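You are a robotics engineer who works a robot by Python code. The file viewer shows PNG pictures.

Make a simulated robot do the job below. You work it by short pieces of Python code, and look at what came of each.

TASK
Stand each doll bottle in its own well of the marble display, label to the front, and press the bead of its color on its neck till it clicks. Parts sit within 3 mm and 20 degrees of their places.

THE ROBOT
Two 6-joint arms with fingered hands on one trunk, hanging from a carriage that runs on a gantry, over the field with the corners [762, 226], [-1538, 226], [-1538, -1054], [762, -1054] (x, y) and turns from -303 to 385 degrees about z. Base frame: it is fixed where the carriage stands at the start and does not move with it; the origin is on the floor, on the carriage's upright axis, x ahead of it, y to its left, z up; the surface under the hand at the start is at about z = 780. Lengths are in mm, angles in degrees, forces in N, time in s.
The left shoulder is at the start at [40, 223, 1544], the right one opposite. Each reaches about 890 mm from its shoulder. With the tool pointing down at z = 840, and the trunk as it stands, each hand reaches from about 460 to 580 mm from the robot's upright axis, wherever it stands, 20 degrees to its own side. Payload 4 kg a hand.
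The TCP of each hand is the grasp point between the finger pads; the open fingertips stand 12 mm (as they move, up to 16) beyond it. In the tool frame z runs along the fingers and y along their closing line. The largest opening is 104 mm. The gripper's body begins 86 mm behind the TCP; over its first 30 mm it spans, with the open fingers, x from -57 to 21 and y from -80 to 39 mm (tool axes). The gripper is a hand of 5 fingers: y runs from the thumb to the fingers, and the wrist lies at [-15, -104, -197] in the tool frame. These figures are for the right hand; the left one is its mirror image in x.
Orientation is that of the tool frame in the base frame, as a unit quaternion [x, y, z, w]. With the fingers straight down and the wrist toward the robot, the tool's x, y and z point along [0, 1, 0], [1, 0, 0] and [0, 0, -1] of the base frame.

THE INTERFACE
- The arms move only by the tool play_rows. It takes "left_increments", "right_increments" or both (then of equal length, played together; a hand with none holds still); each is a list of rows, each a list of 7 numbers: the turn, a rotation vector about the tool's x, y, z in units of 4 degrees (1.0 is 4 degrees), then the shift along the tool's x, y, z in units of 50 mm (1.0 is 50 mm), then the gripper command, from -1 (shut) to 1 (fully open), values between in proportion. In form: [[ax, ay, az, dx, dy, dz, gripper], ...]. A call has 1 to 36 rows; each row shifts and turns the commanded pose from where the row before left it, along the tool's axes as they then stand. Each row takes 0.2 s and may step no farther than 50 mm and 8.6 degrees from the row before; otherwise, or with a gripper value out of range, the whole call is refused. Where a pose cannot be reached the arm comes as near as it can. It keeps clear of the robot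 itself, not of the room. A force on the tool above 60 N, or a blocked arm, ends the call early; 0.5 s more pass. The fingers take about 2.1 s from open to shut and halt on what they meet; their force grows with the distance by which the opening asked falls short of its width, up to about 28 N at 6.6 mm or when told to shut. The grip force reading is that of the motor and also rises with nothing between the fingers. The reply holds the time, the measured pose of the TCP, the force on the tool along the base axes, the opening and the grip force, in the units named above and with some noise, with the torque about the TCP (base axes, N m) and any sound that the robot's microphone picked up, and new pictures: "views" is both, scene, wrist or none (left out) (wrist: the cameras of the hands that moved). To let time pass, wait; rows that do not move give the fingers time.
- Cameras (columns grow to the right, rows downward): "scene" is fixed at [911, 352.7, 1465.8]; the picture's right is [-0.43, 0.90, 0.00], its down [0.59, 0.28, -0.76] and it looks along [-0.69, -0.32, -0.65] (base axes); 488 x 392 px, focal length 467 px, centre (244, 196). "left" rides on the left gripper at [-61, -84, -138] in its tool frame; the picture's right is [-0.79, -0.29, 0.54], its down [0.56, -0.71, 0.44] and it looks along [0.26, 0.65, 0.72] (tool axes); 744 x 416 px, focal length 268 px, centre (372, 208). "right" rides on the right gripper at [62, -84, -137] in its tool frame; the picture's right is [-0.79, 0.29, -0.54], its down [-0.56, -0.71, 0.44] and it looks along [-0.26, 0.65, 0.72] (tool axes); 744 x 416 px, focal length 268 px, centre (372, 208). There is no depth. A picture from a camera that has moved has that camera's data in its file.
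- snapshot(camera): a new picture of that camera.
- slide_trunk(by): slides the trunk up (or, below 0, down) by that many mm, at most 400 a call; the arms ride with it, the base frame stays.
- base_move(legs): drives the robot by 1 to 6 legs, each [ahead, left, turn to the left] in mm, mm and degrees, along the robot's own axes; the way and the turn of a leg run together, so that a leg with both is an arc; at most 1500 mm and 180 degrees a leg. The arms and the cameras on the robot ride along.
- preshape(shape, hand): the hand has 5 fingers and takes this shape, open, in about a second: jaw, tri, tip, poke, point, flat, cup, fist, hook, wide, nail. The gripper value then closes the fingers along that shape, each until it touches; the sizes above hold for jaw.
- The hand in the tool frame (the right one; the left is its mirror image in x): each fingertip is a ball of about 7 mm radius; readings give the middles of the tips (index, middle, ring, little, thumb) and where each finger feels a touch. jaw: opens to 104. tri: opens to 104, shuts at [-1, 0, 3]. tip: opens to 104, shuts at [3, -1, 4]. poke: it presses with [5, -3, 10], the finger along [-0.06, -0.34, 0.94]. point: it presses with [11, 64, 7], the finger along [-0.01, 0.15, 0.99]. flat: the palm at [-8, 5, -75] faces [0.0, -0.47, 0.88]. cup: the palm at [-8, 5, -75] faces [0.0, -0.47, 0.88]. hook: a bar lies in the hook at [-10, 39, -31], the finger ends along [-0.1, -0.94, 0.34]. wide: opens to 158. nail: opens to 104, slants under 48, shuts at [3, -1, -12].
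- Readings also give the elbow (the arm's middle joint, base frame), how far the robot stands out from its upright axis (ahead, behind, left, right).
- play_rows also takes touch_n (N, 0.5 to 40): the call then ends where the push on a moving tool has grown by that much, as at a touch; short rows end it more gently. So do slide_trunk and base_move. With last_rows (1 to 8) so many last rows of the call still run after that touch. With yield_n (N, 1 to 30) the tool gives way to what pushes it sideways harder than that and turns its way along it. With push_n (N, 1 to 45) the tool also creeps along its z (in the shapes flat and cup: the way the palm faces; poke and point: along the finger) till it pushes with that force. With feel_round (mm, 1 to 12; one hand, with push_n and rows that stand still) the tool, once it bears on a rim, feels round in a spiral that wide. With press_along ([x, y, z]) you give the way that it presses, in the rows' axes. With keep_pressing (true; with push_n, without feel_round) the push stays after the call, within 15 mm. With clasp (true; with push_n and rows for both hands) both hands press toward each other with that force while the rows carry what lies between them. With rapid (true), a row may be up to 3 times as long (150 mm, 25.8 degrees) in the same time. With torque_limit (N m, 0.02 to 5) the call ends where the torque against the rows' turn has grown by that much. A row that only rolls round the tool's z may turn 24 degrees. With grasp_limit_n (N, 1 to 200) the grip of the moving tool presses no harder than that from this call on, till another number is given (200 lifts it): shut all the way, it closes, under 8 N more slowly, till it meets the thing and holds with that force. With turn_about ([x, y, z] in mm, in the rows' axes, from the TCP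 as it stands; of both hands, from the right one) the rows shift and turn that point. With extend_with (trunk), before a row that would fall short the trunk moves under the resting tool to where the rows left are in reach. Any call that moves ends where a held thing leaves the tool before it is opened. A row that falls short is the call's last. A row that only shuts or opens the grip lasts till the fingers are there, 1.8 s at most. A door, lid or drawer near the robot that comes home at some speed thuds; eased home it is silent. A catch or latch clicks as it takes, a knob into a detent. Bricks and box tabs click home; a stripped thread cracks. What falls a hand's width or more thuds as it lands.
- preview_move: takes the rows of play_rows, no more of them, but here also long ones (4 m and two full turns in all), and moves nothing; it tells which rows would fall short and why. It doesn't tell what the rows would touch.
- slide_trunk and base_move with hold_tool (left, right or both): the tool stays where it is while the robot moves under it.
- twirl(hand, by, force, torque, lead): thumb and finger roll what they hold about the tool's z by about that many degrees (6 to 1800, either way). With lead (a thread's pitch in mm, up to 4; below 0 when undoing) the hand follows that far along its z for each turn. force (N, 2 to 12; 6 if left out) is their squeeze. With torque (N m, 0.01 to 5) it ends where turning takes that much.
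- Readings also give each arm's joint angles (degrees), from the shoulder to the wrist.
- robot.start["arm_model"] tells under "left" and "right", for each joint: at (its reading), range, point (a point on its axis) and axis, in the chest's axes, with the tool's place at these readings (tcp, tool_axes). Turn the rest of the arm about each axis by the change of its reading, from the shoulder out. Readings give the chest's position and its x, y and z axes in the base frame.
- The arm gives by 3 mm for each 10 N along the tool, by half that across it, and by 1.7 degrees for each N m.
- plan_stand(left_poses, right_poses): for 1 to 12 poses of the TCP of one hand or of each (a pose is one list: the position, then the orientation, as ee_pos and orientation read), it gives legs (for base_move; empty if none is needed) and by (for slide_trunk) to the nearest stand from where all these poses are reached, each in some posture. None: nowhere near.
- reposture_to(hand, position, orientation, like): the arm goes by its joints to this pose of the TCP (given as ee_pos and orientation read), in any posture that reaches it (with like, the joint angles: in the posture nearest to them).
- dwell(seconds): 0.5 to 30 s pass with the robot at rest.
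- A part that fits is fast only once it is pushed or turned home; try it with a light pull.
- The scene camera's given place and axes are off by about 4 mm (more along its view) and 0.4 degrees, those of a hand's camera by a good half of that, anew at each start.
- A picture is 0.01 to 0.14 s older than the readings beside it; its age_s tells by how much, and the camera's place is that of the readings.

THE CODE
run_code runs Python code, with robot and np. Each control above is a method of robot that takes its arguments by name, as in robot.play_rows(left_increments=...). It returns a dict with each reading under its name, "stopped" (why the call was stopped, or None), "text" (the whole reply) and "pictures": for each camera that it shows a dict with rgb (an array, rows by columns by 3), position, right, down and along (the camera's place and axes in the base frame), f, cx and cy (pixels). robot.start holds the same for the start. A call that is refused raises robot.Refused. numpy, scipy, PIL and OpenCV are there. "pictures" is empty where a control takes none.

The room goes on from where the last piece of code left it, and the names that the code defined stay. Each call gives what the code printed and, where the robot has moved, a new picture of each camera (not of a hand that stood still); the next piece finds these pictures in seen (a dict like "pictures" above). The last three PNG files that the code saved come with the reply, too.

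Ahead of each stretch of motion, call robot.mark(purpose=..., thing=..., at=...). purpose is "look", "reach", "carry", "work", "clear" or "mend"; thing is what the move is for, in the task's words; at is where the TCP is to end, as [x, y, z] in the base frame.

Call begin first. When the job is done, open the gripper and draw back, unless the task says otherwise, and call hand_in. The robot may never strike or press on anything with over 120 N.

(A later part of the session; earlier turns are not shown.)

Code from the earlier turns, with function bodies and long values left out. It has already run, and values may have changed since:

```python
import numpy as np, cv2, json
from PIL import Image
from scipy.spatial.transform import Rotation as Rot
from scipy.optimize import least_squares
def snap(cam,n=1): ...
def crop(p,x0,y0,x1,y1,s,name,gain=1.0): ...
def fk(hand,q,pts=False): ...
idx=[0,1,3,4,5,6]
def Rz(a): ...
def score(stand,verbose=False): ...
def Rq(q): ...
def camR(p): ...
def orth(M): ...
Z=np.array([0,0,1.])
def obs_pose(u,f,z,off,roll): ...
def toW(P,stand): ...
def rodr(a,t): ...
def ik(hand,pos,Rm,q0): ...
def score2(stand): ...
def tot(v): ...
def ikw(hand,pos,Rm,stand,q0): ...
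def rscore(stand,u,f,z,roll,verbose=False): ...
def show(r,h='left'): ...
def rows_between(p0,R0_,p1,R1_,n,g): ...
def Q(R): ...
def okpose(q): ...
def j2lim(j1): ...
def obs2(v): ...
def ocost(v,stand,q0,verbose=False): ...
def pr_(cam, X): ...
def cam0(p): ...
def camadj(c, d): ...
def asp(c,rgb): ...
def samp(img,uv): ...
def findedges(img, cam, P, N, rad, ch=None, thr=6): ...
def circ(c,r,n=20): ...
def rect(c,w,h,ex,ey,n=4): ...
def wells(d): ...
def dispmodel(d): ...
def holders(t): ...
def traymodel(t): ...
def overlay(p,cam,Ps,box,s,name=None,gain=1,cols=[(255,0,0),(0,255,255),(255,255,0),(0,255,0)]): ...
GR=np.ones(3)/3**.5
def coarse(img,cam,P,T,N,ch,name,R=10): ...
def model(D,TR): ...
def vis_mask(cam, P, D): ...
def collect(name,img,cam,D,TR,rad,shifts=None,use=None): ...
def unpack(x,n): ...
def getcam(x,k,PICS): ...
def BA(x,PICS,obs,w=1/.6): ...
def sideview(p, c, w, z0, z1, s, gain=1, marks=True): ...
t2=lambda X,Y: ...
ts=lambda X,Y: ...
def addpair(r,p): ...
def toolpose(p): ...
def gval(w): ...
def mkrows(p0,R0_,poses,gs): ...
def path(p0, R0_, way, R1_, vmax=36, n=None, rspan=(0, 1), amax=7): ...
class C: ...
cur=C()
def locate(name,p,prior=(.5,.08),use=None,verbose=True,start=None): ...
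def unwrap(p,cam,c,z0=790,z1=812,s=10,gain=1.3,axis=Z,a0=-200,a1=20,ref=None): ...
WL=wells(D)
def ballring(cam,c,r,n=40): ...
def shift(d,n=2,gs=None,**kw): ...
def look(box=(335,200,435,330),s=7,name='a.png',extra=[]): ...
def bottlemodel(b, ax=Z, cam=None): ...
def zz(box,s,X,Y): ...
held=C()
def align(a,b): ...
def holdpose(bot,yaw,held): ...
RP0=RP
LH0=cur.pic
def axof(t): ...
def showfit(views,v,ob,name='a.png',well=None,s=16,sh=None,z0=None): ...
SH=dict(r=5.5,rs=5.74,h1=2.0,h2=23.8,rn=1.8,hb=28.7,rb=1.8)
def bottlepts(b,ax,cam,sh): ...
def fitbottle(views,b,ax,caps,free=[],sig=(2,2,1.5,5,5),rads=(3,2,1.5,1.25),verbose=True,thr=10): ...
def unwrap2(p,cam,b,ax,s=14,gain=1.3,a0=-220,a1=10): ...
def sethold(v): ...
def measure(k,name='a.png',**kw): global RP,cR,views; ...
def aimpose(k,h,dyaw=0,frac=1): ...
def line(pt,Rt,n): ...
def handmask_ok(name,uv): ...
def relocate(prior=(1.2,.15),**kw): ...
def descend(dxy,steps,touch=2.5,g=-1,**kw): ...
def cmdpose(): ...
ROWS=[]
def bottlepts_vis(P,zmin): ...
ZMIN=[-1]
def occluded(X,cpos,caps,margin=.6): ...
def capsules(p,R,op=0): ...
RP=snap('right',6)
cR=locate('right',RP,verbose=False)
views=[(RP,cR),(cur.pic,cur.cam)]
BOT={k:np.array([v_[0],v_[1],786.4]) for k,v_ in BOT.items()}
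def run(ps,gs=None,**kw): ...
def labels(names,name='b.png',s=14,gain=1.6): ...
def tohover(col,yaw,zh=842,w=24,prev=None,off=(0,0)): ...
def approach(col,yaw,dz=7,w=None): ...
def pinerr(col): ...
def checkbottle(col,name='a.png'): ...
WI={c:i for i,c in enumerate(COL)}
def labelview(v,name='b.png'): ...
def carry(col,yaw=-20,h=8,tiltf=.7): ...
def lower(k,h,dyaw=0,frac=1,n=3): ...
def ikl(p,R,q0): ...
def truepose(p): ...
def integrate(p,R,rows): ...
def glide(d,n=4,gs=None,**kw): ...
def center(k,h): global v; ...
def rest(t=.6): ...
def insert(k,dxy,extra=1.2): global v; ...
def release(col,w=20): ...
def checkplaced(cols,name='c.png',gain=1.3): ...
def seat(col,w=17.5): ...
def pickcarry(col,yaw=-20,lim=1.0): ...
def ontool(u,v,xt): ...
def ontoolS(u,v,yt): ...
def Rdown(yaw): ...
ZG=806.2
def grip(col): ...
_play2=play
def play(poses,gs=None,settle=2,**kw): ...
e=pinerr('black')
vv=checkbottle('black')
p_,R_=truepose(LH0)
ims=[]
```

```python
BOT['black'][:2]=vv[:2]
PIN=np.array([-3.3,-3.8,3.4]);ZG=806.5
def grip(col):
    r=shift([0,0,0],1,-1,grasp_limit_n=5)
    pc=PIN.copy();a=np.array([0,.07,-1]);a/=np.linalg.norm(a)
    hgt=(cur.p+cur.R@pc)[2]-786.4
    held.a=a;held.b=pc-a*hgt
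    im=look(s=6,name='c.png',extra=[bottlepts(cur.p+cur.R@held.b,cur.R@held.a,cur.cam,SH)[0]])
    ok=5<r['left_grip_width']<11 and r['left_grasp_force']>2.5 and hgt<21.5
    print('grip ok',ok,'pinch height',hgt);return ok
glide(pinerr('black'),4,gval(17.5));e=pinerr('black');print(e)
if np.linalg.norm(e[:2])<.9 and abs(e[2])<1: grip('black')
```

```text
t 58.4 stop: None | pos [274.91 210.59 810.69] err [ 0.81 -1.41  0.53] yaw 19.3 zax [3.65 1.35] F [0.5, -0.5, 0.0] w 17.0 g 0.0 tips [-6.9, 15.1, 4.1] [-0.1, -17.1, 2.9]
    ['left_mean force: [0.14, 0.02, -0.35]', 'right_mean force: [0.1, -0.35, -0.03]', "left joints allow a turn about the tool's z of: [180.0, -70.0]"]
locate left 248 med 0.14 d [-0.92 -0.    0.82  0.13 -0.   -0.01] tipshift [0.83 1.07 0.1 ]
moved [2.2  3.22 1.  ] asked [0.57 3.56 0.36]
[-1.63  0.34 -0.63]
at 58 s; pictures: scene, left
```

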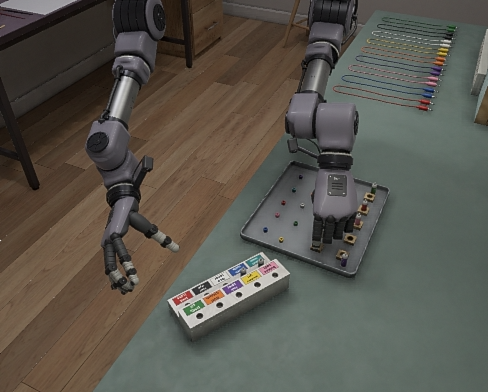

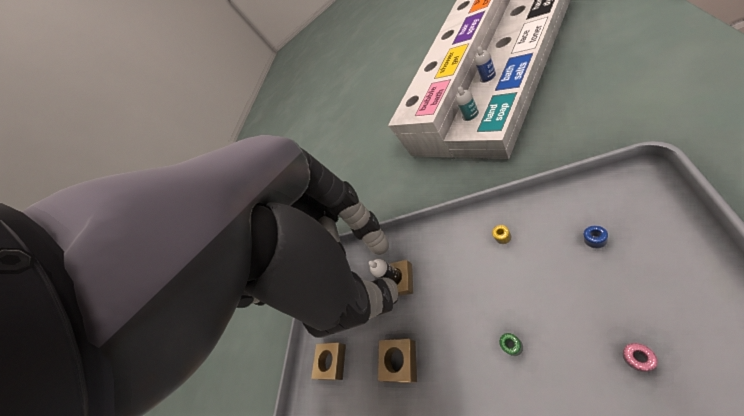

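```python
def analyse(i0,i1=None):
    E_=ROWS[i0:i1];pc,Rc_=truepose(E_[0]['pic']);qprev=ikl(pc,Rc_,E_[0]['r']['left_joint angles']);qtp=qprev.copy()
    for e in E_[1:]:
        tr=integrate(pc,Rc_,e['rows']);qs=[qprev]
        for p_,R_ in tr: qs.append(ikl(p_,R_,qs[-1]))
        qs=np.array(qs)
        if tr: pc,Rc_=tr[-1]
        qprev=qs[-1];tp_,tR=truepose(e['pic']);qt=ikl(tp_,tR,qprev)
        qr=np.array(e['r']['left_joint angles']);qc=ikl(*toolpose(e['pic']),qprev)
        print('dq',(qs[-1]-qs[0])[idx],'\n    true-cmd',(qt-qprev)[idx],' read-cmd',(qr-qprev)[idx],' pos',tp_-pc,'ee',np.array(e['r']['left_ee_pos'])-pc)
analyse(len(ROWS)-7)
```

```text
dq [ 1.32  1.75 -5.02  6.46  4.77 -7.4 ] 
    true-cmd [ 0.22 -0.18  0.15 -0.33 -0.36  0.14]  read-cmd [ 0.2  -0.2  -0.02 -0.26 -0.23  0.17]  pos [ 2.01 -0.17  1.88] ee [ 1.09 -0.45  1.03]
dq [ 0.12  0.13 -1.9  -0.35  1.75  0.59] 
    true-cmd [ 0.17 -0.15 -0.35 -0.38  0.18  0.35]  read-cmd [ 0.19 -0.23 -0.22 -0.31  0.13  0.28]  pos [ 1.03 -0.53 -0.78] ee [ 1.21 -0.82 -1.29]
dq [ 0.01  0.01  0.48  0.14 -0.49 -0.16] 
    true-cmd [ 0.09 -0.21 -0.26 -0.47  0.12  0.39]  read-cmd [ 0.08 -0.24 -0.21 -0.35  0.11  0.34]  pos [ 0.37 -0.87 -0.75] ee [ 0.32 -2.21 -1.28]
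dq [0. 0. 0. 0. 0. 0.] 
    true-cmd [ 0.1  -0.19 -0.23 -0.4   0.09  0.34]  read-cmd [ 0.08 -0.24 -0.21 -0.35  0.11  0.34]  pos [ 0.53 -0.85 -0.6 ] ee [ 0.62 -2.31 -0.78]
dq [0. 0. 0. 0. 0. 0.] 
    true-cmd [ 0.1  -0.2  -0.2  -0.4   0.07  0.32]  read-cmd [ 0.08 -0.24 -0.21 -0.35  0.11  0.34]  pos [ 0.65 -0.87 -0.39] ee [ 0.72 -2.31 -0.88]
dq [ 0.16  0.55 -0.05  0.53 -0.12  0.02] 
    true-cmd [ 0.32 -0.34 -0.24 -0.56 -0.12  0.31]  read-cmd [ 0.31 -0.29 -0.26 -0.38 -0.07  0.22]  pos [ 2.27 -1.22  0.24] ee [ 2.44 -1.47  0.65]
at 58 s; pictures: none, as the robot has not moved
```

```python
def grip(col,gain=.7):
    e=pinerr(col);d=e*gain if np.linalg.norm(e)>.7 else e*0
    if np.linalg.norm(d)>0:
        ps=[(cur.p+d*f_,cur.R) for f_ in (.7,1,1,1)]
        r=play(ps,[cur.g]*3+[-1],settle=0,grasp_limit_n=5);relocate()
    else: r=shift([0,0,0],1,-1,grasp_limit_n=5)
    print('pinch err',cur.R.T@pinerr(col))
    pc=PIN.copy();a=np.array([0,.07,-1]);a/=np.linalg.norm(a)
    hgt=(cur.p+cur.R@pc)[2]-786.4
    held.a=a;held.b=pc-a*hgt
    im=look(s=6,name='c.png',extra=[bottlepts(cur.p+cur.R@held.b,cur.R@held.a,cur.cam,SH)[0]])
    ok=5<r['left_grip_width']<11 and r['left_grasp_force']>2.5 and hgt<21.5
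    print('grip ok',ok,'pinch height',hgt);return ok
grip('black')
```

```text
t 60.1 stop: None | pos [273.25 212.91 811.65] err [-1.35  1.02  1.3 ] yaw 19.2 zax [3.76 1.29] F [0.2, 0.0, -0.1] w 6.3 g 5.2 tips [-6.5, 8.4, 3.5] [1.5, -12.7, 3.4]
    ['left_mean force: [0.23, -0.02, 0.09]', 'left_touch: [[-4.6, 4.2, 4.1], -, -, -, [-0.7, -6.6, 2.1]]', 'right_mean force: [-0.15, -0.07, -0.11]', "left joints allow a turn about the tool's z of: [180.0, -160.0]"]
locate left 247 med 0.15 d [ 1.57 -0.38  1.41 -0.01  0.02  0.03] tipshift [ 1.13 -0.77 -1.66]
pinch err [-0.04 -0.29 -0.19]
grip ok True pinch height 19.92994392404455
at 60 s; pictures: scene, left, c.png
```

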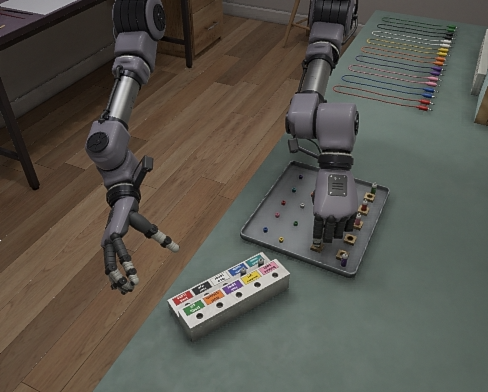

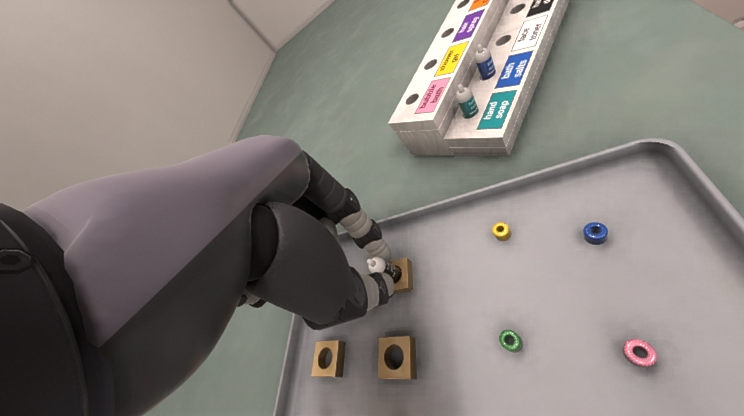

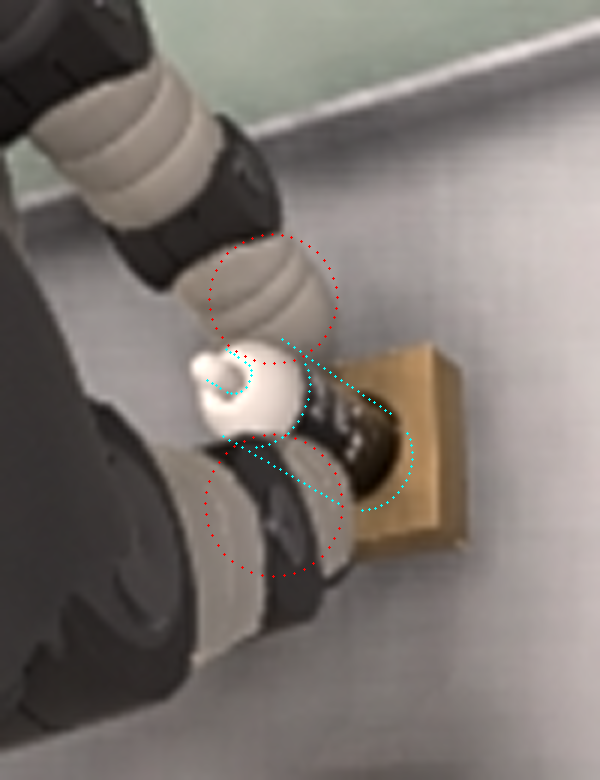

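```python
def capsules(p,R,op=0):
    return [(p+R@(np.array(a,float)+[0,s*op,0]),p+R@(np.array(b,float)+[0,s*op*.8,0]),r) for a,b,r,s in [((-6,6.2,4.6),(-7,14,-11),6.8,1),((-7,14,-11),(-9,23,-35),9,1),((-.3,-15,2.8),(1,-21,-12),7.8,-1),((1,-22,-13),(0,-45,-55),10.5,-1)]]
def measure(k,name='a.png',**kw):
    global RP,cR,views
    RP=snap('right',6);cR=locate('right',RP,verbose=False)
    views=[(RP,cR),(cur.pic,cur.cam)]
    v,ob,sh=fitbottle(views,cur.p+cur.R@held.b,cur.R@held.a,capsules(cur.p,cur.R),**kw)
    showfit(views,v,ob,name,well=WL[k],s=12,z0=WL[k][2]-12)
    print('foot - well',v[:3]-WL[k],'tilt',v[3:5]);sethold(v);return v
v=carry('black',-26,tiltf=1)
```

```text
t 63.4 stop: None | pos [482.69  75.49 834.87] err [ 1.3  -1.03  0.02] yaw -26.0 zax [ 3.68 -1.74] F [-0.5, 0.0, 0.2] w 3.3 g 5.2 tips [-6.0, 7.6, 5.8] [0.0, -12.5, 3.0]
    ['left_mean force: [-0.02, -0.13, -0.18]', 'left_touch: [[-5.3, 4.3, 3.6], -, -, -, [-0.9, -5.5, 4.1]]', 'right_mean force: [0.15, -0.12, 0.35]', "left joints allow a turn about the tool's z of: [50.0, 0.0]"]
locate left 99 med 0.18 d [ 0.86 -2.04 -0.15  0.07  0.13  0.1 ] tipshift [ 0.06 -2.5   0.51]
true err [ 1.35 -3.53  0.53]
bottle [478.89  71.61 811.59  -1.33   0.55] sd [0.11 0.14 0.09 0.28 0.34] n [56, 34]
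foot - well [ 2.14 -3.49  8.32] tilt [-1.33  0.55]
in hand: bottom [-2.94 -4.52 23.54] tilt [-0.08  2.59] at h21 [-2.97 -3.57  2.56]
at 63 s; pictures: scene, left, a.png, b.png
```

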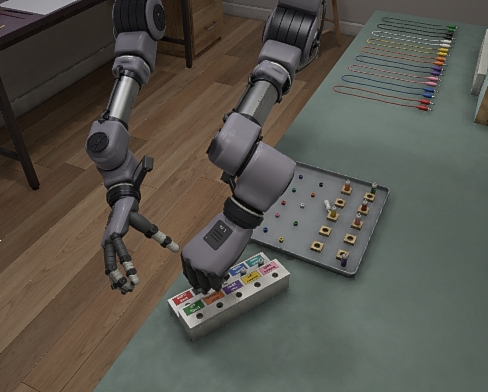

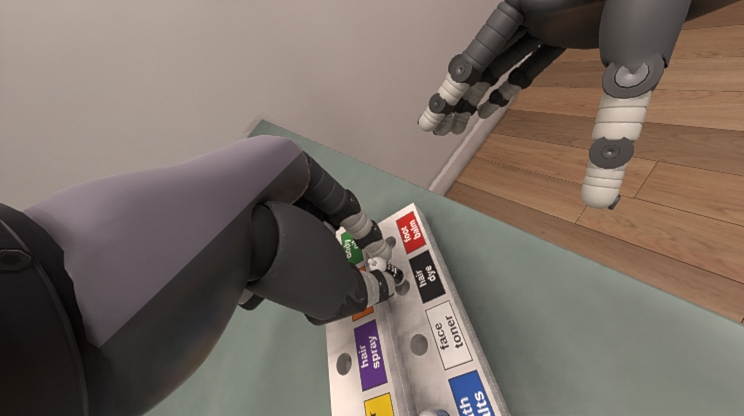

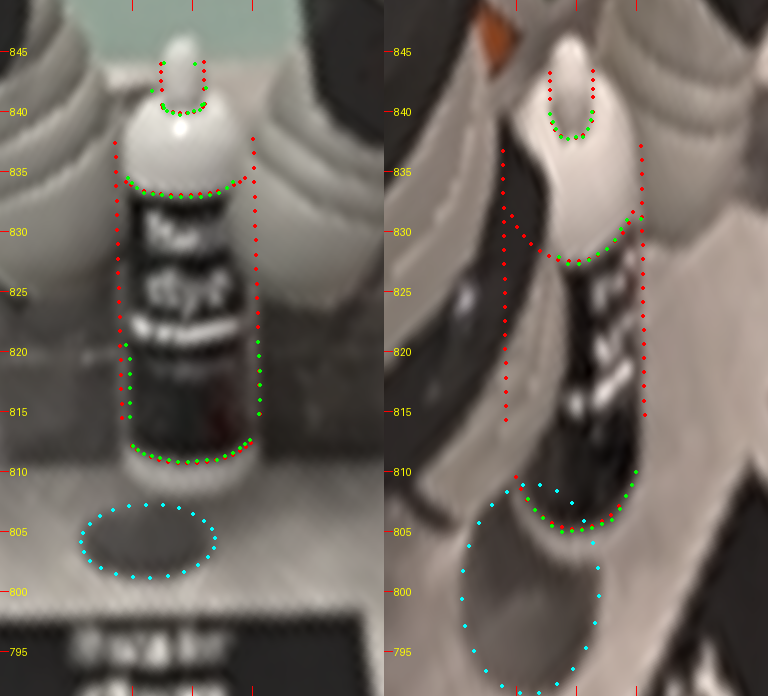

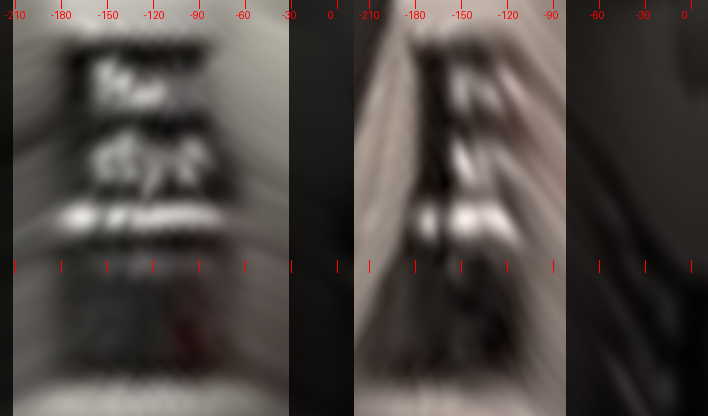

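```python
def fitbottle(views,b,ax,caps,free=[],sig=(2,2,1.5,5,5),rads=(3,2,1.5,1.25),verbose=True,thr=10):
    v0=np.r_[b,np.degrees(np.arctan(ax[:2]/ax[2]))];v=np.r_[v0,[SH[k] for k in free]]
    def shp(v): return dict(SH,**dict(zip(free,v[5:])))
    for rad in rads:
        ob=[]
        for p,cam in views:
            P,T,N,K=bottlepts(v[:3],axof(v[3:5]),cam,shp(v));img=p['rgb'].astype(np.float32)
            uv,n,ok,bb_=findedges(img,cam,(P,T),N,rad,None,thr=thr)
            uv2,n2,ok2,_=findedges(img,cam,(P,T),N,rad,np.tile(GR,(len(P),1)),thr=thr*.7)
            m=K==4;uv[m]=uv2[m];ok[m]=ok2[m]
            ok&=~occluded(P,cam[0],caps,.3);off=((uv-pr_(cam,P))*n).sum(1)
            for k in (0,3):
                i=np.where(K==k)[0];both=ok[i[::2]]&ok[i[1::2]]&(np.abs(off[i[::2]]+off[i[1::2]])<.6);ok[i[::2]]=both;ok[i[1::2]]=both
            if (cam[0][2]-b[2])>np.linalg.norm((cam[0]-b)[:2]): ok&=(K!=3)
            ob.append((uv,n,ok))
        def f(v):
            res=[(v[:5]-v0)/sig,(v[5:]-[SH[k] for k in free])/.5]
            for (p,cam),(uv,n,ok) in zip(views,ob):
                P=bottlepts(v[:3],axof(v[3:5]),cam,shp(v))[0];e=((pr_(cam,P)-uv)*n).sum(1)[ok];c=(rad*.3)**2
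                res.append(np.sign(e)*np.sqrt(c*np.log1p(e*e/c))/.4)
            return np.concatenate(res)
        s=least_squares(f,v);v=s.x
    sd=np.sqrt(np.diag(np.linalg.inv(s.jac.T@s.jac)))
    if verbose: print('bottle',v,'sd',sd[:5],'n',[int(o[2].sum()) for o in ob])
    return v,ob,shp(v)
v=measure(3)
def center(k,h,gain=.9,n=4):
    global v
    d=WL[k]+[0,0,h]-v[:3];d[:2]*=gain;r=glide(d,n,-1);v=measure(k);return v
v=center(3,3)
```

```text
bottle [478.78  71.7  811.6   -1.17   0.42] sd [0.13 0.16 0.09 0.31 0.37] n [40, 34]
foot - well [ 2.03 -3.41  8.34] tilt [-1.17  0.42]
in hand: bottom [-2.91 -4.65 23.51] tilt [-0.12  2.8 ] at h21 [-2.95 -3.62  2.54]
t 64.7 stop: None | pos [479.05  78.77 830.86] err [-1.86  2.72  0.81] yaw -26.1 zax [ 3.61 -1.66] F [-0.2, -0.2, 1.1] w 3.3 g 5.0 tips [-6.0, 7.6, 5.8] [0.0, -12.5, 3.0]
    ['left_mean force: [0.1, 0.12, 0.12]', 'left_touch: [[-4.5, 3.7, 4.4], -, -, -, [-1.0, -5.6, 3.4]]', 'right_mean force: [0.07, -0.06, 0.13]', "left joints allow a turn about the tool's z of: [50.0, -10.0]"]
locate left 96 med 0.19 d [ 0.82 -1.19  0.91  0.03  0.06 -0.  ] tipshift [ 0.57 -1.7  -0.57]
moved [-3.13  4.08 -5.1 ] asked [-1.83  3.07 -5.34]
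bottle [475.61  75.99 806.53  -1.12  -0.08] sd [0.13 0.16 0.09 0.28 0.36] n [48, 33]
foot - well [-1.13  0.89  3.27] tilt [-1.12 -0.08]
in hand: bottom [-2.75 -4.75 23.48] tilt [-0.52  2.99] at h21 [-2.94 -3.65  2.51]
at 65 s; pictures: scene, left, a.png
```

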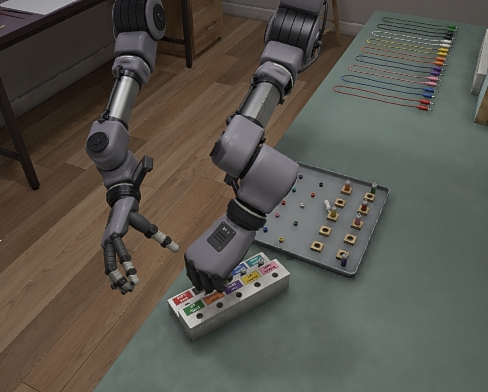

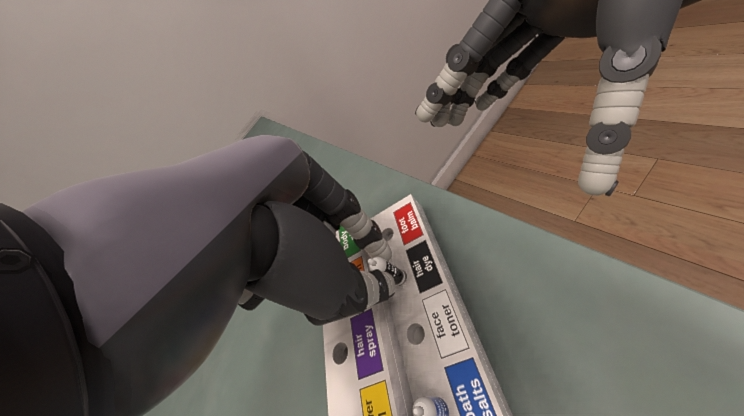

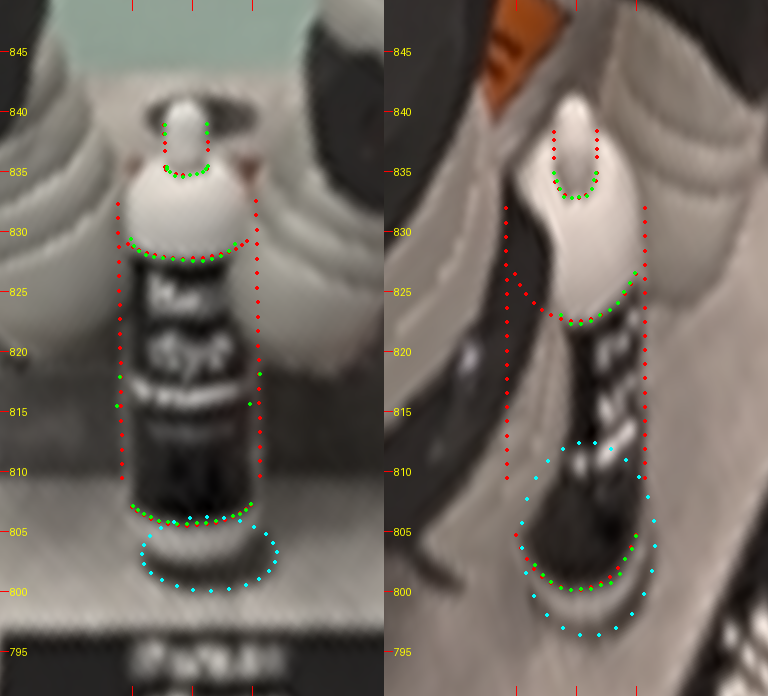

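```python
def insert(k,dxy,extra=1.2):
    global v
    dep=v[2]-(WL[k][2]-9)+extra
    st_=[.3,.7,1.0];rem=dep-sum(st_)-(1+.8+.6+.5);n=int(np.ceil(rem/1.5));st_+= [rem/n]*n+[1,.8,.6,.5]
    r=descend(dxy,st_)
    RP=snap('right',6);cR=locate('right',RP,verbose=False);vw=[(RP,cR),(cur.pic,cur.cam)]
    bb=cur.p+cur.R@held.b;deep=bb[2]<WL[k][2]-4
    v,ob,sh=fitbottle(vw,np.r_[WL[k][:2],bb[2]] if deep else bb,Z if deep else cur.R@held.a,capsules(cur.p,cur.R),sig=(.3,.3,2,4,4) if deep else (2,2,2,5,5));print('foot - well',v[:3]-WL[k],'tilt',v[3:5],'hand says',bb-WL[k])
    showfit(vw,v,ob,'a.png',well=WL[k],s=12,z0=WL[k][2]-12);return r
r=insert(3,[.7,-.55])
```

```text
t 67.5 stop: None | pos [480.26  78.19 817.03] err [-0.05  1.67  0.21] yaw -26.1 zax [ 3.71 -1.7 ] F [0.8, 0.5, 2.2] w 4.5 g 5.0 tips [-5.6, 9.5, 4.6] [0.5, -10.4, 2.9]
    ['left_touch: [[-5.1, 3.8, 4.2], -, -, -, [-2.3, -5.2, 2.4]]', "left joints allow a turn about the tool's z of: [40.0, -10.0]"]
locate left 88 med 0.18 d [ 0.94 -1.78 -0.6   0.06  0.11  0.04] tipshift [-0.42 -2.25  0.63]
moved [  0.22  -1.12 -12.62]
bottle [476.8   75.15 794.48  -3.34  -1.72] sd [0.29 0.29 0.14 0.6  0.62] n [31, 21]
foot - well [ 0.05  0.05 -8.79] tilt [-3.34 -1.72] hand says [-0.88 -0.25 -9.36]
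at 68 s; pictures: scene, left, a.png
```

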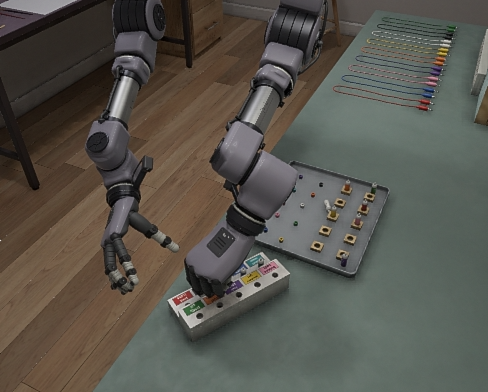

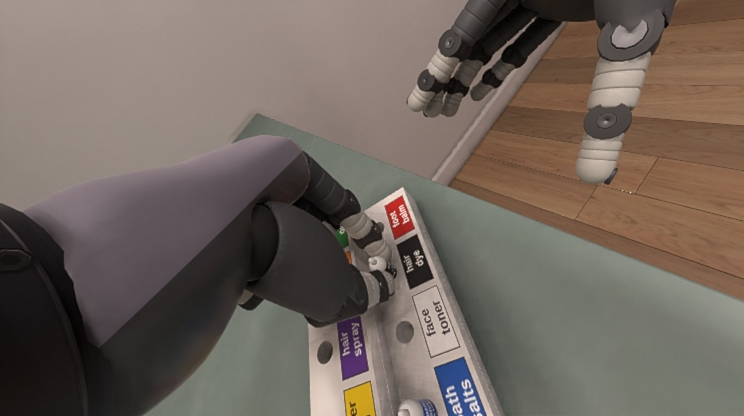

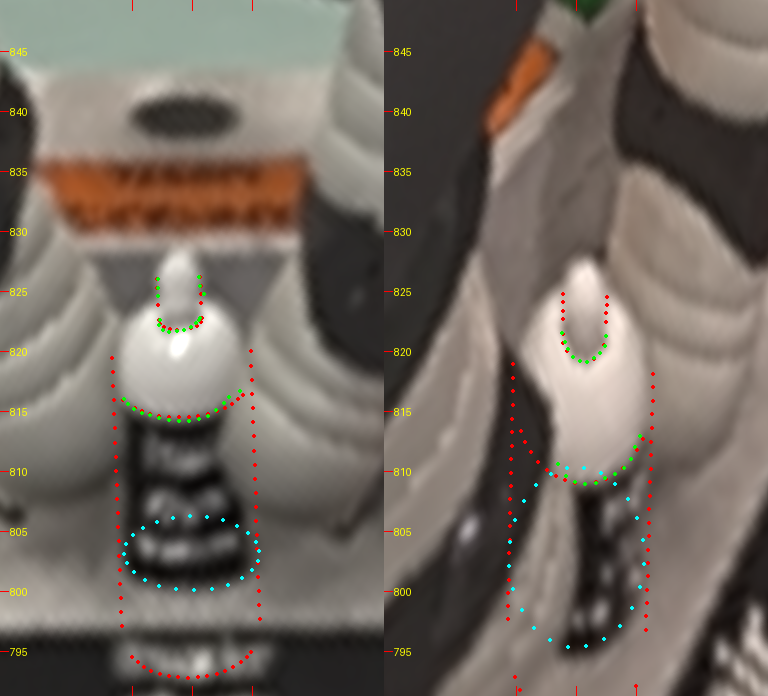

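```python
release('black')
def tohover(col,yaw,zh=842,w=24,off=(0,0)):
    Rg=Rdown(yaw);pt=np.array([BOT[col][0]+off[0],BOT[col][1]+off[1],zh])-Rg@PIN;p0=cur.p.copy()
    top=max(p0[2]+42,866);dirn=(pt-p0)*[1,1,0];L_=np.linalg.norm(dirn);dirn/=L_
    way=[p0+[0,0,20],p0+[0,0,33]+dirn*6,np.r_[(p0+dirn*min(60,L_*.4))[:2],top],pt-dirn*25+[0,0,12],pt]
    ps=path(cur.p,cur.R,way,Rg,vmax=42,rspan=(.25,.92))
    robot.mark(purpose='reach',thing=col+' doll bottle',at=[BOT[col][0],BOT[col][1],ZG+3.3])
    gs=[cur.g if (p_[2]<p0[2]+28 and i<len(ps)/2) else gval(w) for i,(p_,_) in enumerate(ps)]
    return run(ps,gs)
r=tohover('red',0)
labels(['red','pink','orange','green'],gain=1.6)
checkplaced(['teal','blue','black'])
crop(cur.pic,330,180,600,416,4,'a.png',1.2);
```

```text
t 69.0 stop: None | pos [479.96  78.21 816.55] err [ 0.13  2.26 -1.12] yaw -26.1 zax [ 3.66 -1.69] F [-0.1, -0.2, 0.0] w 20.4 g 0.2 tips [-6.8, 16.8, 3.4] [-0.5, -17.4, 2.7]
    ['left_mean force: [0.29, -0.04, 0.37]', 'right_mean force: [0.04, 0.18, -0.22]', "left joints allow a turn about the tool's z of: [40.0, -10.0]"]
locate left 86 med 0.18 d [ 0.97 -1.64 -0.38  0.05  0.11  0.05] tipshift [-0.35 -2.14  0.39]
moved [-0.23  0.12 -0.73] asked [0 0 0]
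t 72.8 stop: None | pos [131.3  267.92 843.9 ] err [-1.62  1.37 -1.75] yaw 0.0 zax [ 4.06 -0.27] F [-0.4, -0.1, -1.2] w 23.7 g 0.1 tips [-7.7, 19.2, 4.2] [0.2, -19.7, 2.5]
    ['left_mean force: [-0.05, 0.06, 0.0]', 'right_mean force: [-0.38, -0.11, -0.24]', "left joints allow a turn about the tool's z of: [140.0, -160.0]"]
locate left 437 med 0.15 d [-0.32 -0.96  0.06 -0.03  0.01 -0.01] tipshift [ 0.68 -0.25  0.56]
true err [-0.93  1.12 -1.2 ]
teal foot - well [-0.02  0.01 -8.99] tilt [-0.58 -0.68]
blue foot - well [ 0.16 -0.02 -9.12] tilt [ 0.28 -0.4 ]
black foot - well [ 0.01  0.01 -9.1 ] tilt [-0.34 -0.31]
at 73 s; pictures: scene, left, b.png, c.png, a.png
```

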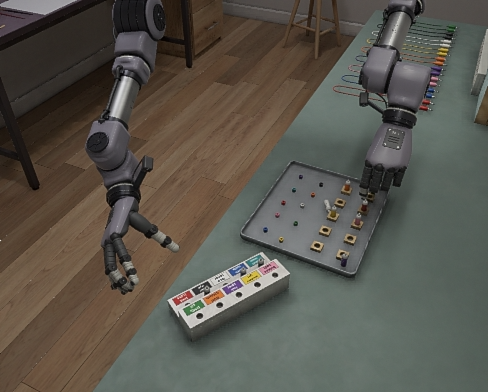

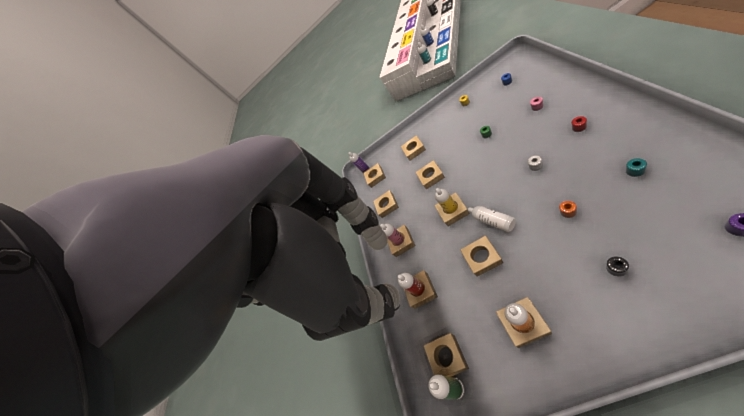

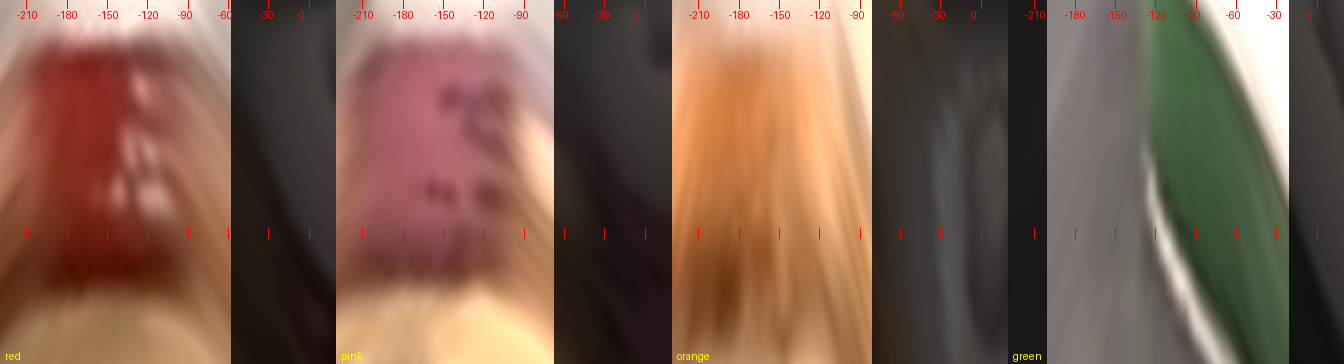

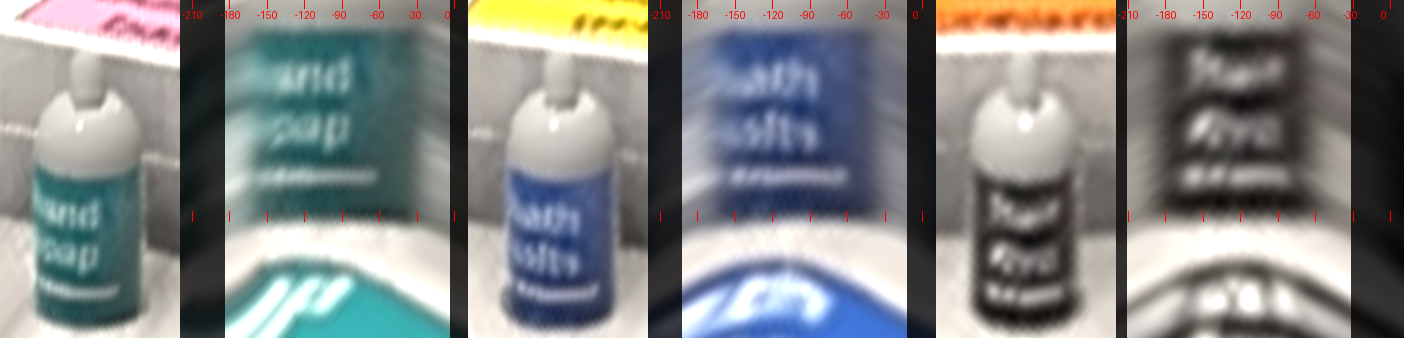

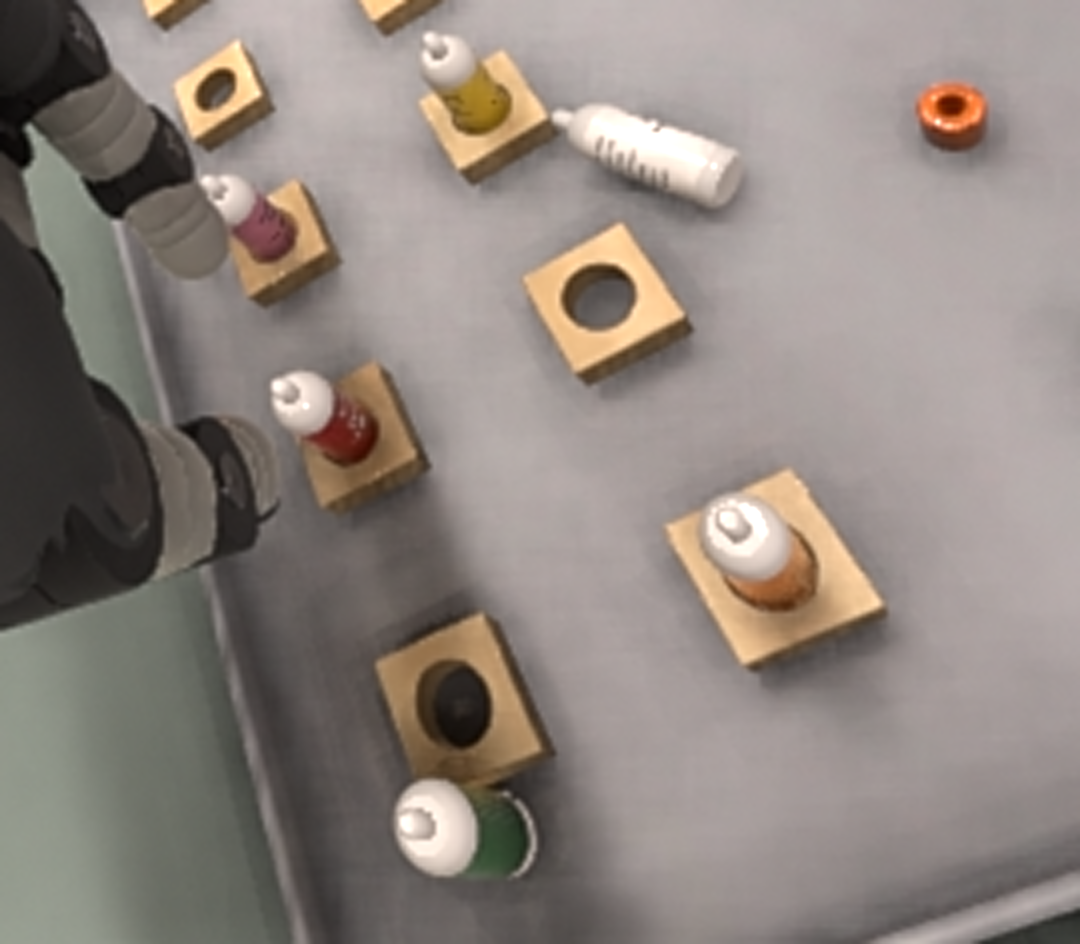

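```python
LR=cur.pic
def approach(col,yaw,dz=6,w=None,gain=.8):
    Rg=Rdown(yaw);B=np.array([*BOT[col][:2],ZG+dz]);pt=B-Rg@PIN
    dyaw=abs(np.degrees(np.linalg.norm(Rot.from_matrix(cur.R.T@Rg).as_rotvec())))
    ps=path(cur.p,cur.R,[pt+[0,0,.4*(cur.p[2]-pt[2])],pt],Rg,n=int(max(5,np.ceil(dyaw/3.3))),rspan=(0,.75))
    return run(ps,None if w is None else gval(w))
def seat(col,w=18,gain=.7):
    d=pinerr(col);d[:2]*=gain;p0=cur.p.copy()
    ps=[(p0+d*[a,a,b],cur.R) for a,b in [(.7,.35),(1,.75),(1,.94),(1,1)]]
    r=play(ps,gval(w),settle=1);relocate();print('pinch err',pinerr(col));return r
ZMIN[0]=793
r=approach('red',-1);print(pinerr('red'));vv=checkbottle('red');labels(['red','pink'],s=16)
seat('red');e=pinerr('red')
if np.linalg.norm(e[:2])<2 and abs(e[2])<2: ok=grip('red')
```

```text
t 74.3 stop: None | pos [134.46 268.18 816.01] err [ 1.49  1.7  -0.15] yaw -1.0 zax [3.85 0.18] F [0.2, 0.1, 0.0] w 23.7 g 0.1 tips [-7.7, 19.2, 4.2] [0.2, -19.7, 2.5]
    ['left_mean force: [0.16, -0.22, -0.42]', 'right_mean force: [-0.03, -0.04, 0.23]', "left joints allow a turn about the tool's z of: [150.0, -180.0]"]
locate left 343 med 0.14 d [ 1.13 -0.26  0.55 -0.03  0.11 -0.05] tipshift [ 0.08 -1.13 -1.11]
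true err [ 1.57  0.57 -1.26]
[-1.56 -0.58 -4.75]
bottle [129.12 263.11 786.4    0.    -0.  ] sd [0.09 0.08 0.05 0.05 0.05] n [32]
red seen - assumed [-0.24 -0.13  0.  ]
t 75.5 stop: None | pos [133.41 267.56 811.53] err [-0.04  0.91  1.38] yaw -1.0 zax [3.87 0.16] F [-0.2, -0.3, -0.1] w 17.4 g 0.0 tips [-7.0, 14.7, 3.4] [0.0, -16.6, 2.8]
    ["left joints allow a turn about the tool's z of: [160.0, -180.0]"]
locate left 333 med 0.14 d [ 0.55 -0.3  -0.23 -0.05  0.11 -0.04] tipshift [-0.33 -0.86 -0.26]
pinch err [-0.1  -0.22 -1.12]
t 77.3 stop: None | pos [133.16 267.66 811.59] err [0.14 1.11 1.1 ] yaw -1.0 zax [3.84 0.17] F [0.4, 0.1, -0.4] w 7.2 g 4.4 tips [-6.2, 11.0, 3.1] [0.7, -10.4, 3.2]
    ['left_mean force: [-0.48, 0.08, 0.11]', 'left_touch: [[-4.0, 5.8, 3.3], -, -, -, [-1.9, -3.3, 3.7]]', 'right_mean force: [0.07, -0.11, 0.05]', "left joints allow a turn about the tool's z of: [160.0, -180.0]"]
locate left 329 med 0.15 d [ 0.62 -0.22 -0.15 -0.04  0.07 -0.02] tipshift [-0.28 -0.76 -0.3 ]
pinch err [-0.43  0.04  1.14]
grip ok True pinch height 21.236268601691904
at 77 s; pictures: scene, left, a.png, b.png, c.png
```

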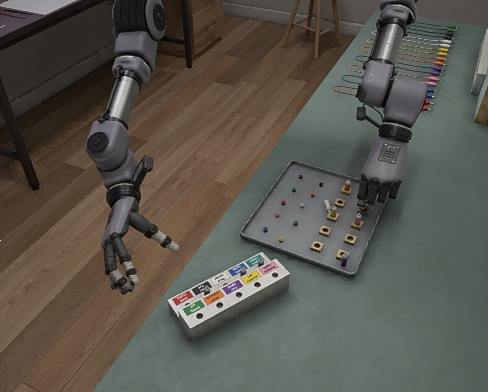

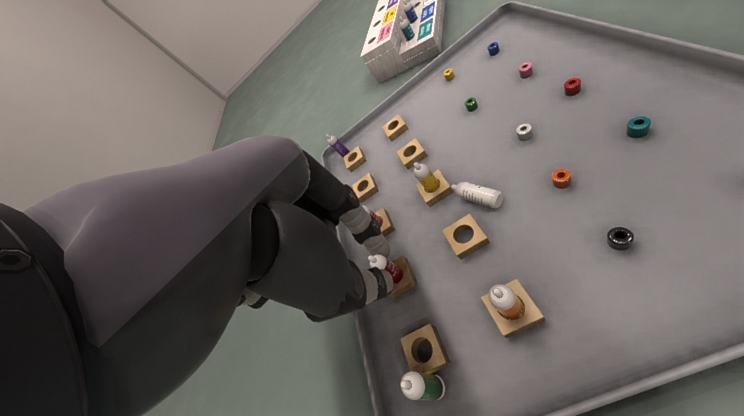

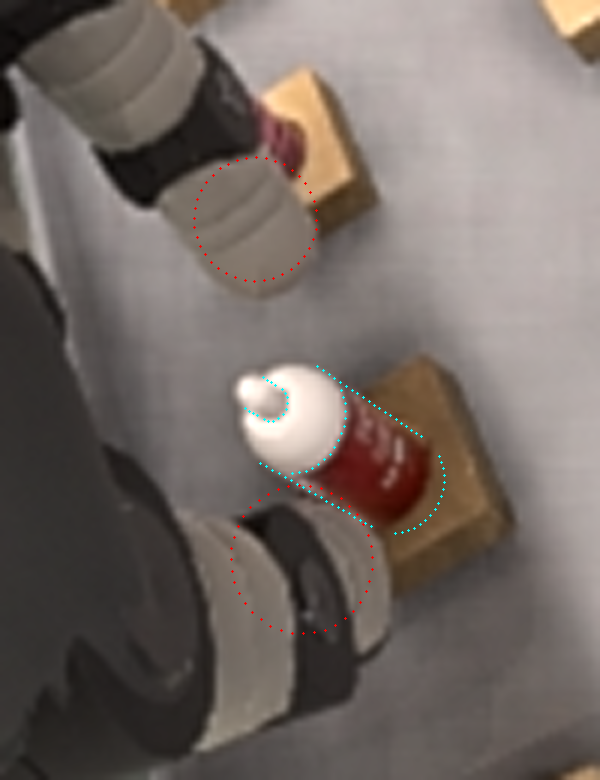

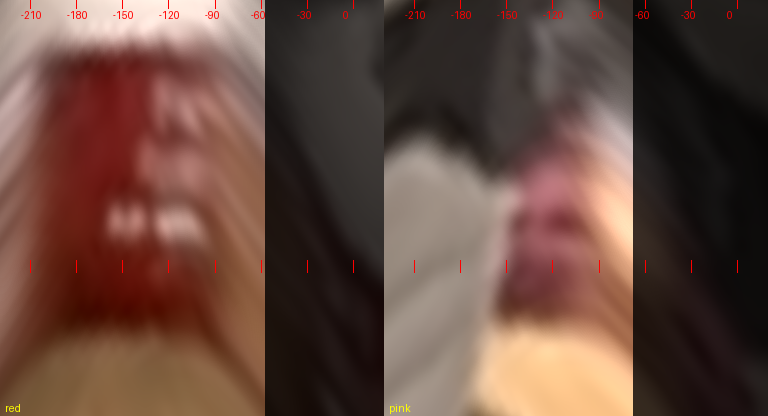

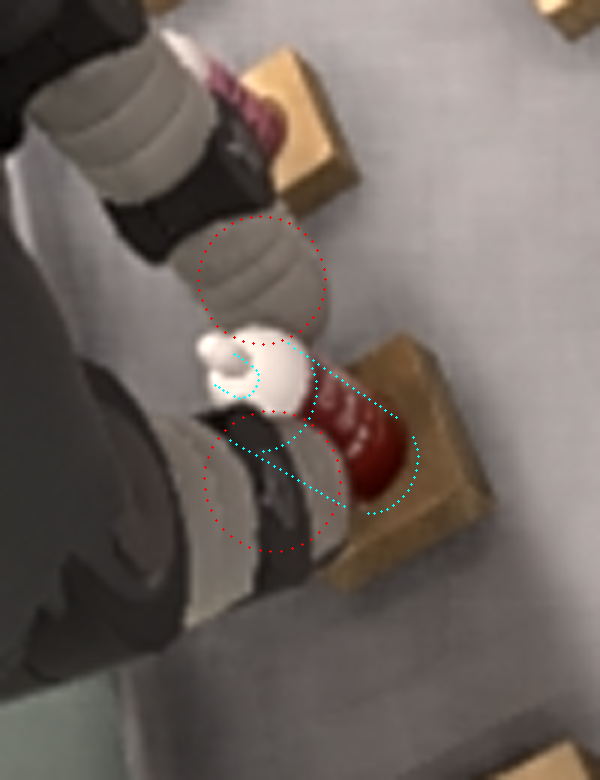

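```python
held.a=np.array([0,.09,-1]);held.a/=np.linalg.norm(held.a);held.b=np.array([-3.3,-2.6,3.4])-held.a*21.2
def carrypath(col,yaw,h=8,top=None):
    k=WI[col];pt,Rt=holdpose(WL[k]+[0,0,h],yaw,held);p0=cur.p.copy()
    top=top or (864 if k<5 else 884);dirn=(pt-p0)*[1,1,0];L_=np.linalg.norm(dirn);dirn/=L_
    zt=lambda P,z:np.r_[P[:2],z]
    way=[p0+[0,0,22],zt(p0+dirn*6,852),zt(p0+dirn*35,863),zt(pt-dirn*40,top),zt(pt-dirn*7,top-9),pt+[0,0,10],pt]
    return path(cur.p,cur.R,way,Rt,vmax=40,rspan=(.15,.8))
def carry(col,yaw=-20,h=8,top=None):
    k=WI[col];ps=carrypath(col,yaw,h,top)
    robot.mark(purpose='carry',thing=col+' doll bottle to its well',at=(ps[-1][0]-[0,0,h+9]).tolist())
    r=run(ps,-1)
    if r['stopped']: return None
    ZMIN[0]=WL[k][2];v=measure(k);labelview(v);return v
for yw in (-28,-30,-32):
    ps=carrypath('red',yw);print(yw,len(ps),robot.preview_move(left_increments=mkrows(cur.p,cur.R,ps,[-1]*len(ps)))['text'].split('\n')[0])
```

```text
-28 19 every row is in reach
-30 19 every row is in reach
-32 19 every row is in reach
at 77 s; pictures: scene
```

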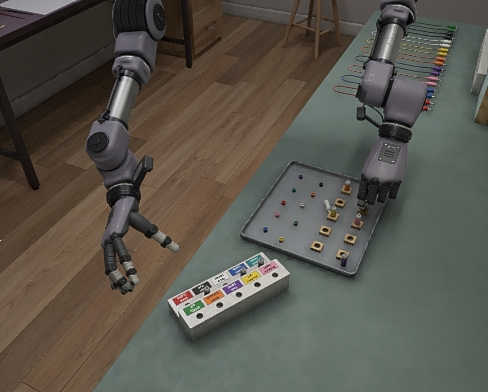

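```python
v=carry('red',-28)
```

```text
t 81.6 stop: None | pos [514.09  57.51 837.43] err [1.08 0.   1.34] yaw -27.8 zax [ 4.55 -2.27] F [-1.2, 0.5, 0.1] w 7.2 g 5.1 tips [-6.1, 9.8, 4.3] [-2.1, -10.3, 2.6]
    ['left_mean force: [0.02, 0.1, -0.02]', 'left_touch: [[-5.4, 5.9, 3.1], -, -, -, [-2.2, -4.8, 3.5]]', 'right_mean force: [0.16, 0.31, -0.26]', "left joints allow a turn about the tool's z of: [40.0, 0.0]"]
locate left 88 med 0.21 d [ 1.52 -1.46 -0.87  0.06  0.16  0.04] tipshift [-1.22 -2.38  0.26]
true err [-0.15 -2.38  1.6 ]
bottle [509.31  52.51 812.61   0.22   0.57] sd [0.12 0.15 0.09 0.3  0.34] n [55, 36]
foot - well [-0.14 -3.15  9.34] tilt [0.22 0.57]
in hand: bottom [-3.99 -4.12 24.81] tilt [0.63 4.97] at h21 [-3.75 -2.3   3.89]
at 82 s; pictures: scene, left, a.png, b.png
```

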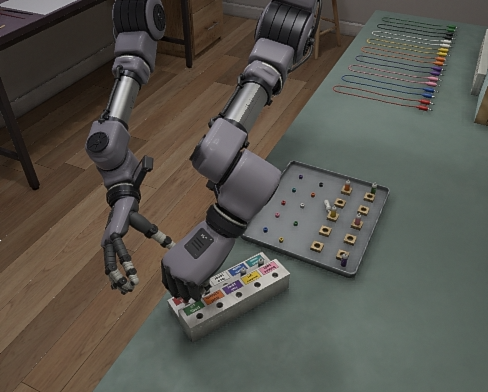

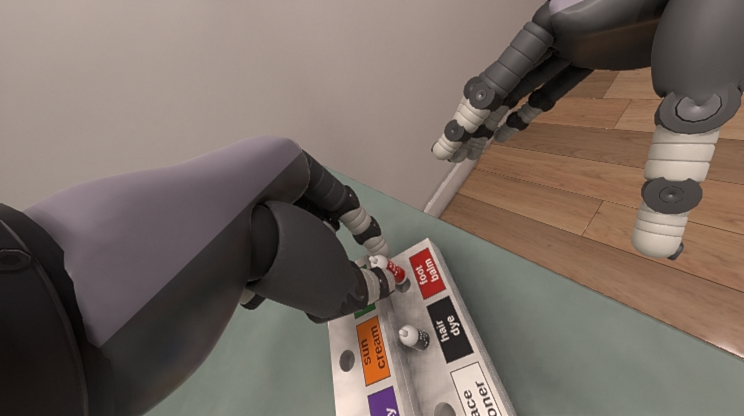

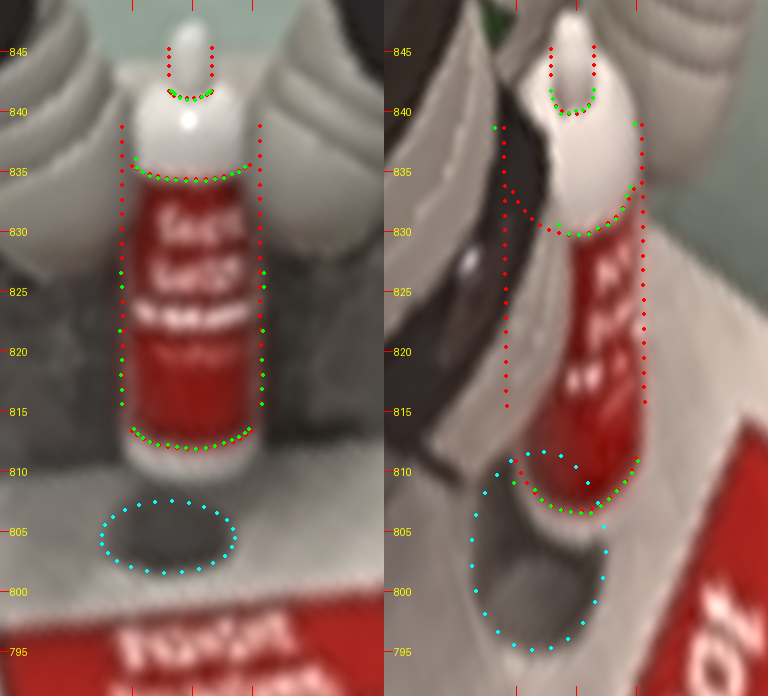

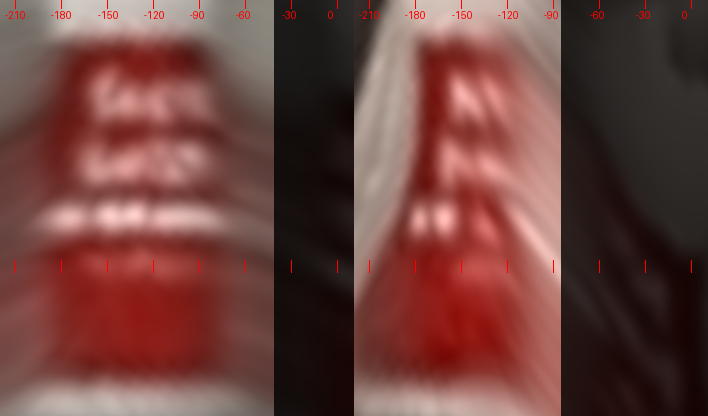

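```python
v=center(4,3.2,.8)
```

```text
t 82.9 stop: None | pos [512.59  58.28 830.79] err [-0.39  0.64 -0.75] yaw -28.0 zax [ 4.53 -2.37] F [0.4, 0.3, 0.2] w 7.2 g 5.4 tips [-6.1, 9.8, 4.3] [-2.1, -10.3, 2.6]
    ['left_mean force: [0.13, 0.62, 0.27]', 'left_touch: [[-5.1, 5.8, 2.9], -, -, -, [-1.8, -5.7, 4.7]]', 'right_mean force: [0.18, 0.18, 0.04]', "left joints allow a turn about the tool's z of: [30.0, -10.0]"]
locate left 88 med 0.19 d [-0.21 -0.96 -0.36  0.04  0.03  0.  ] tipshift [ 0.16 -0.76  0.82]
moved [-0.12  2.4  -6.08] asked [ 0.11  2.52 -6.14]
bottle [509.22  54.8  806.59   0.05   0.73] sd [0.12 0.14 0.1  0.31 0.34] n [55, 35]
foot - well [-0.23 -0.87  3.33] tilt [0.05 0.73]
in hand: bottom [-4.07 -4.07 24.75] tilt [0.68 4.83] at h21 [-3.82 -2.3   3.82]
at 83 s; pictures: scene, left, a.png
```

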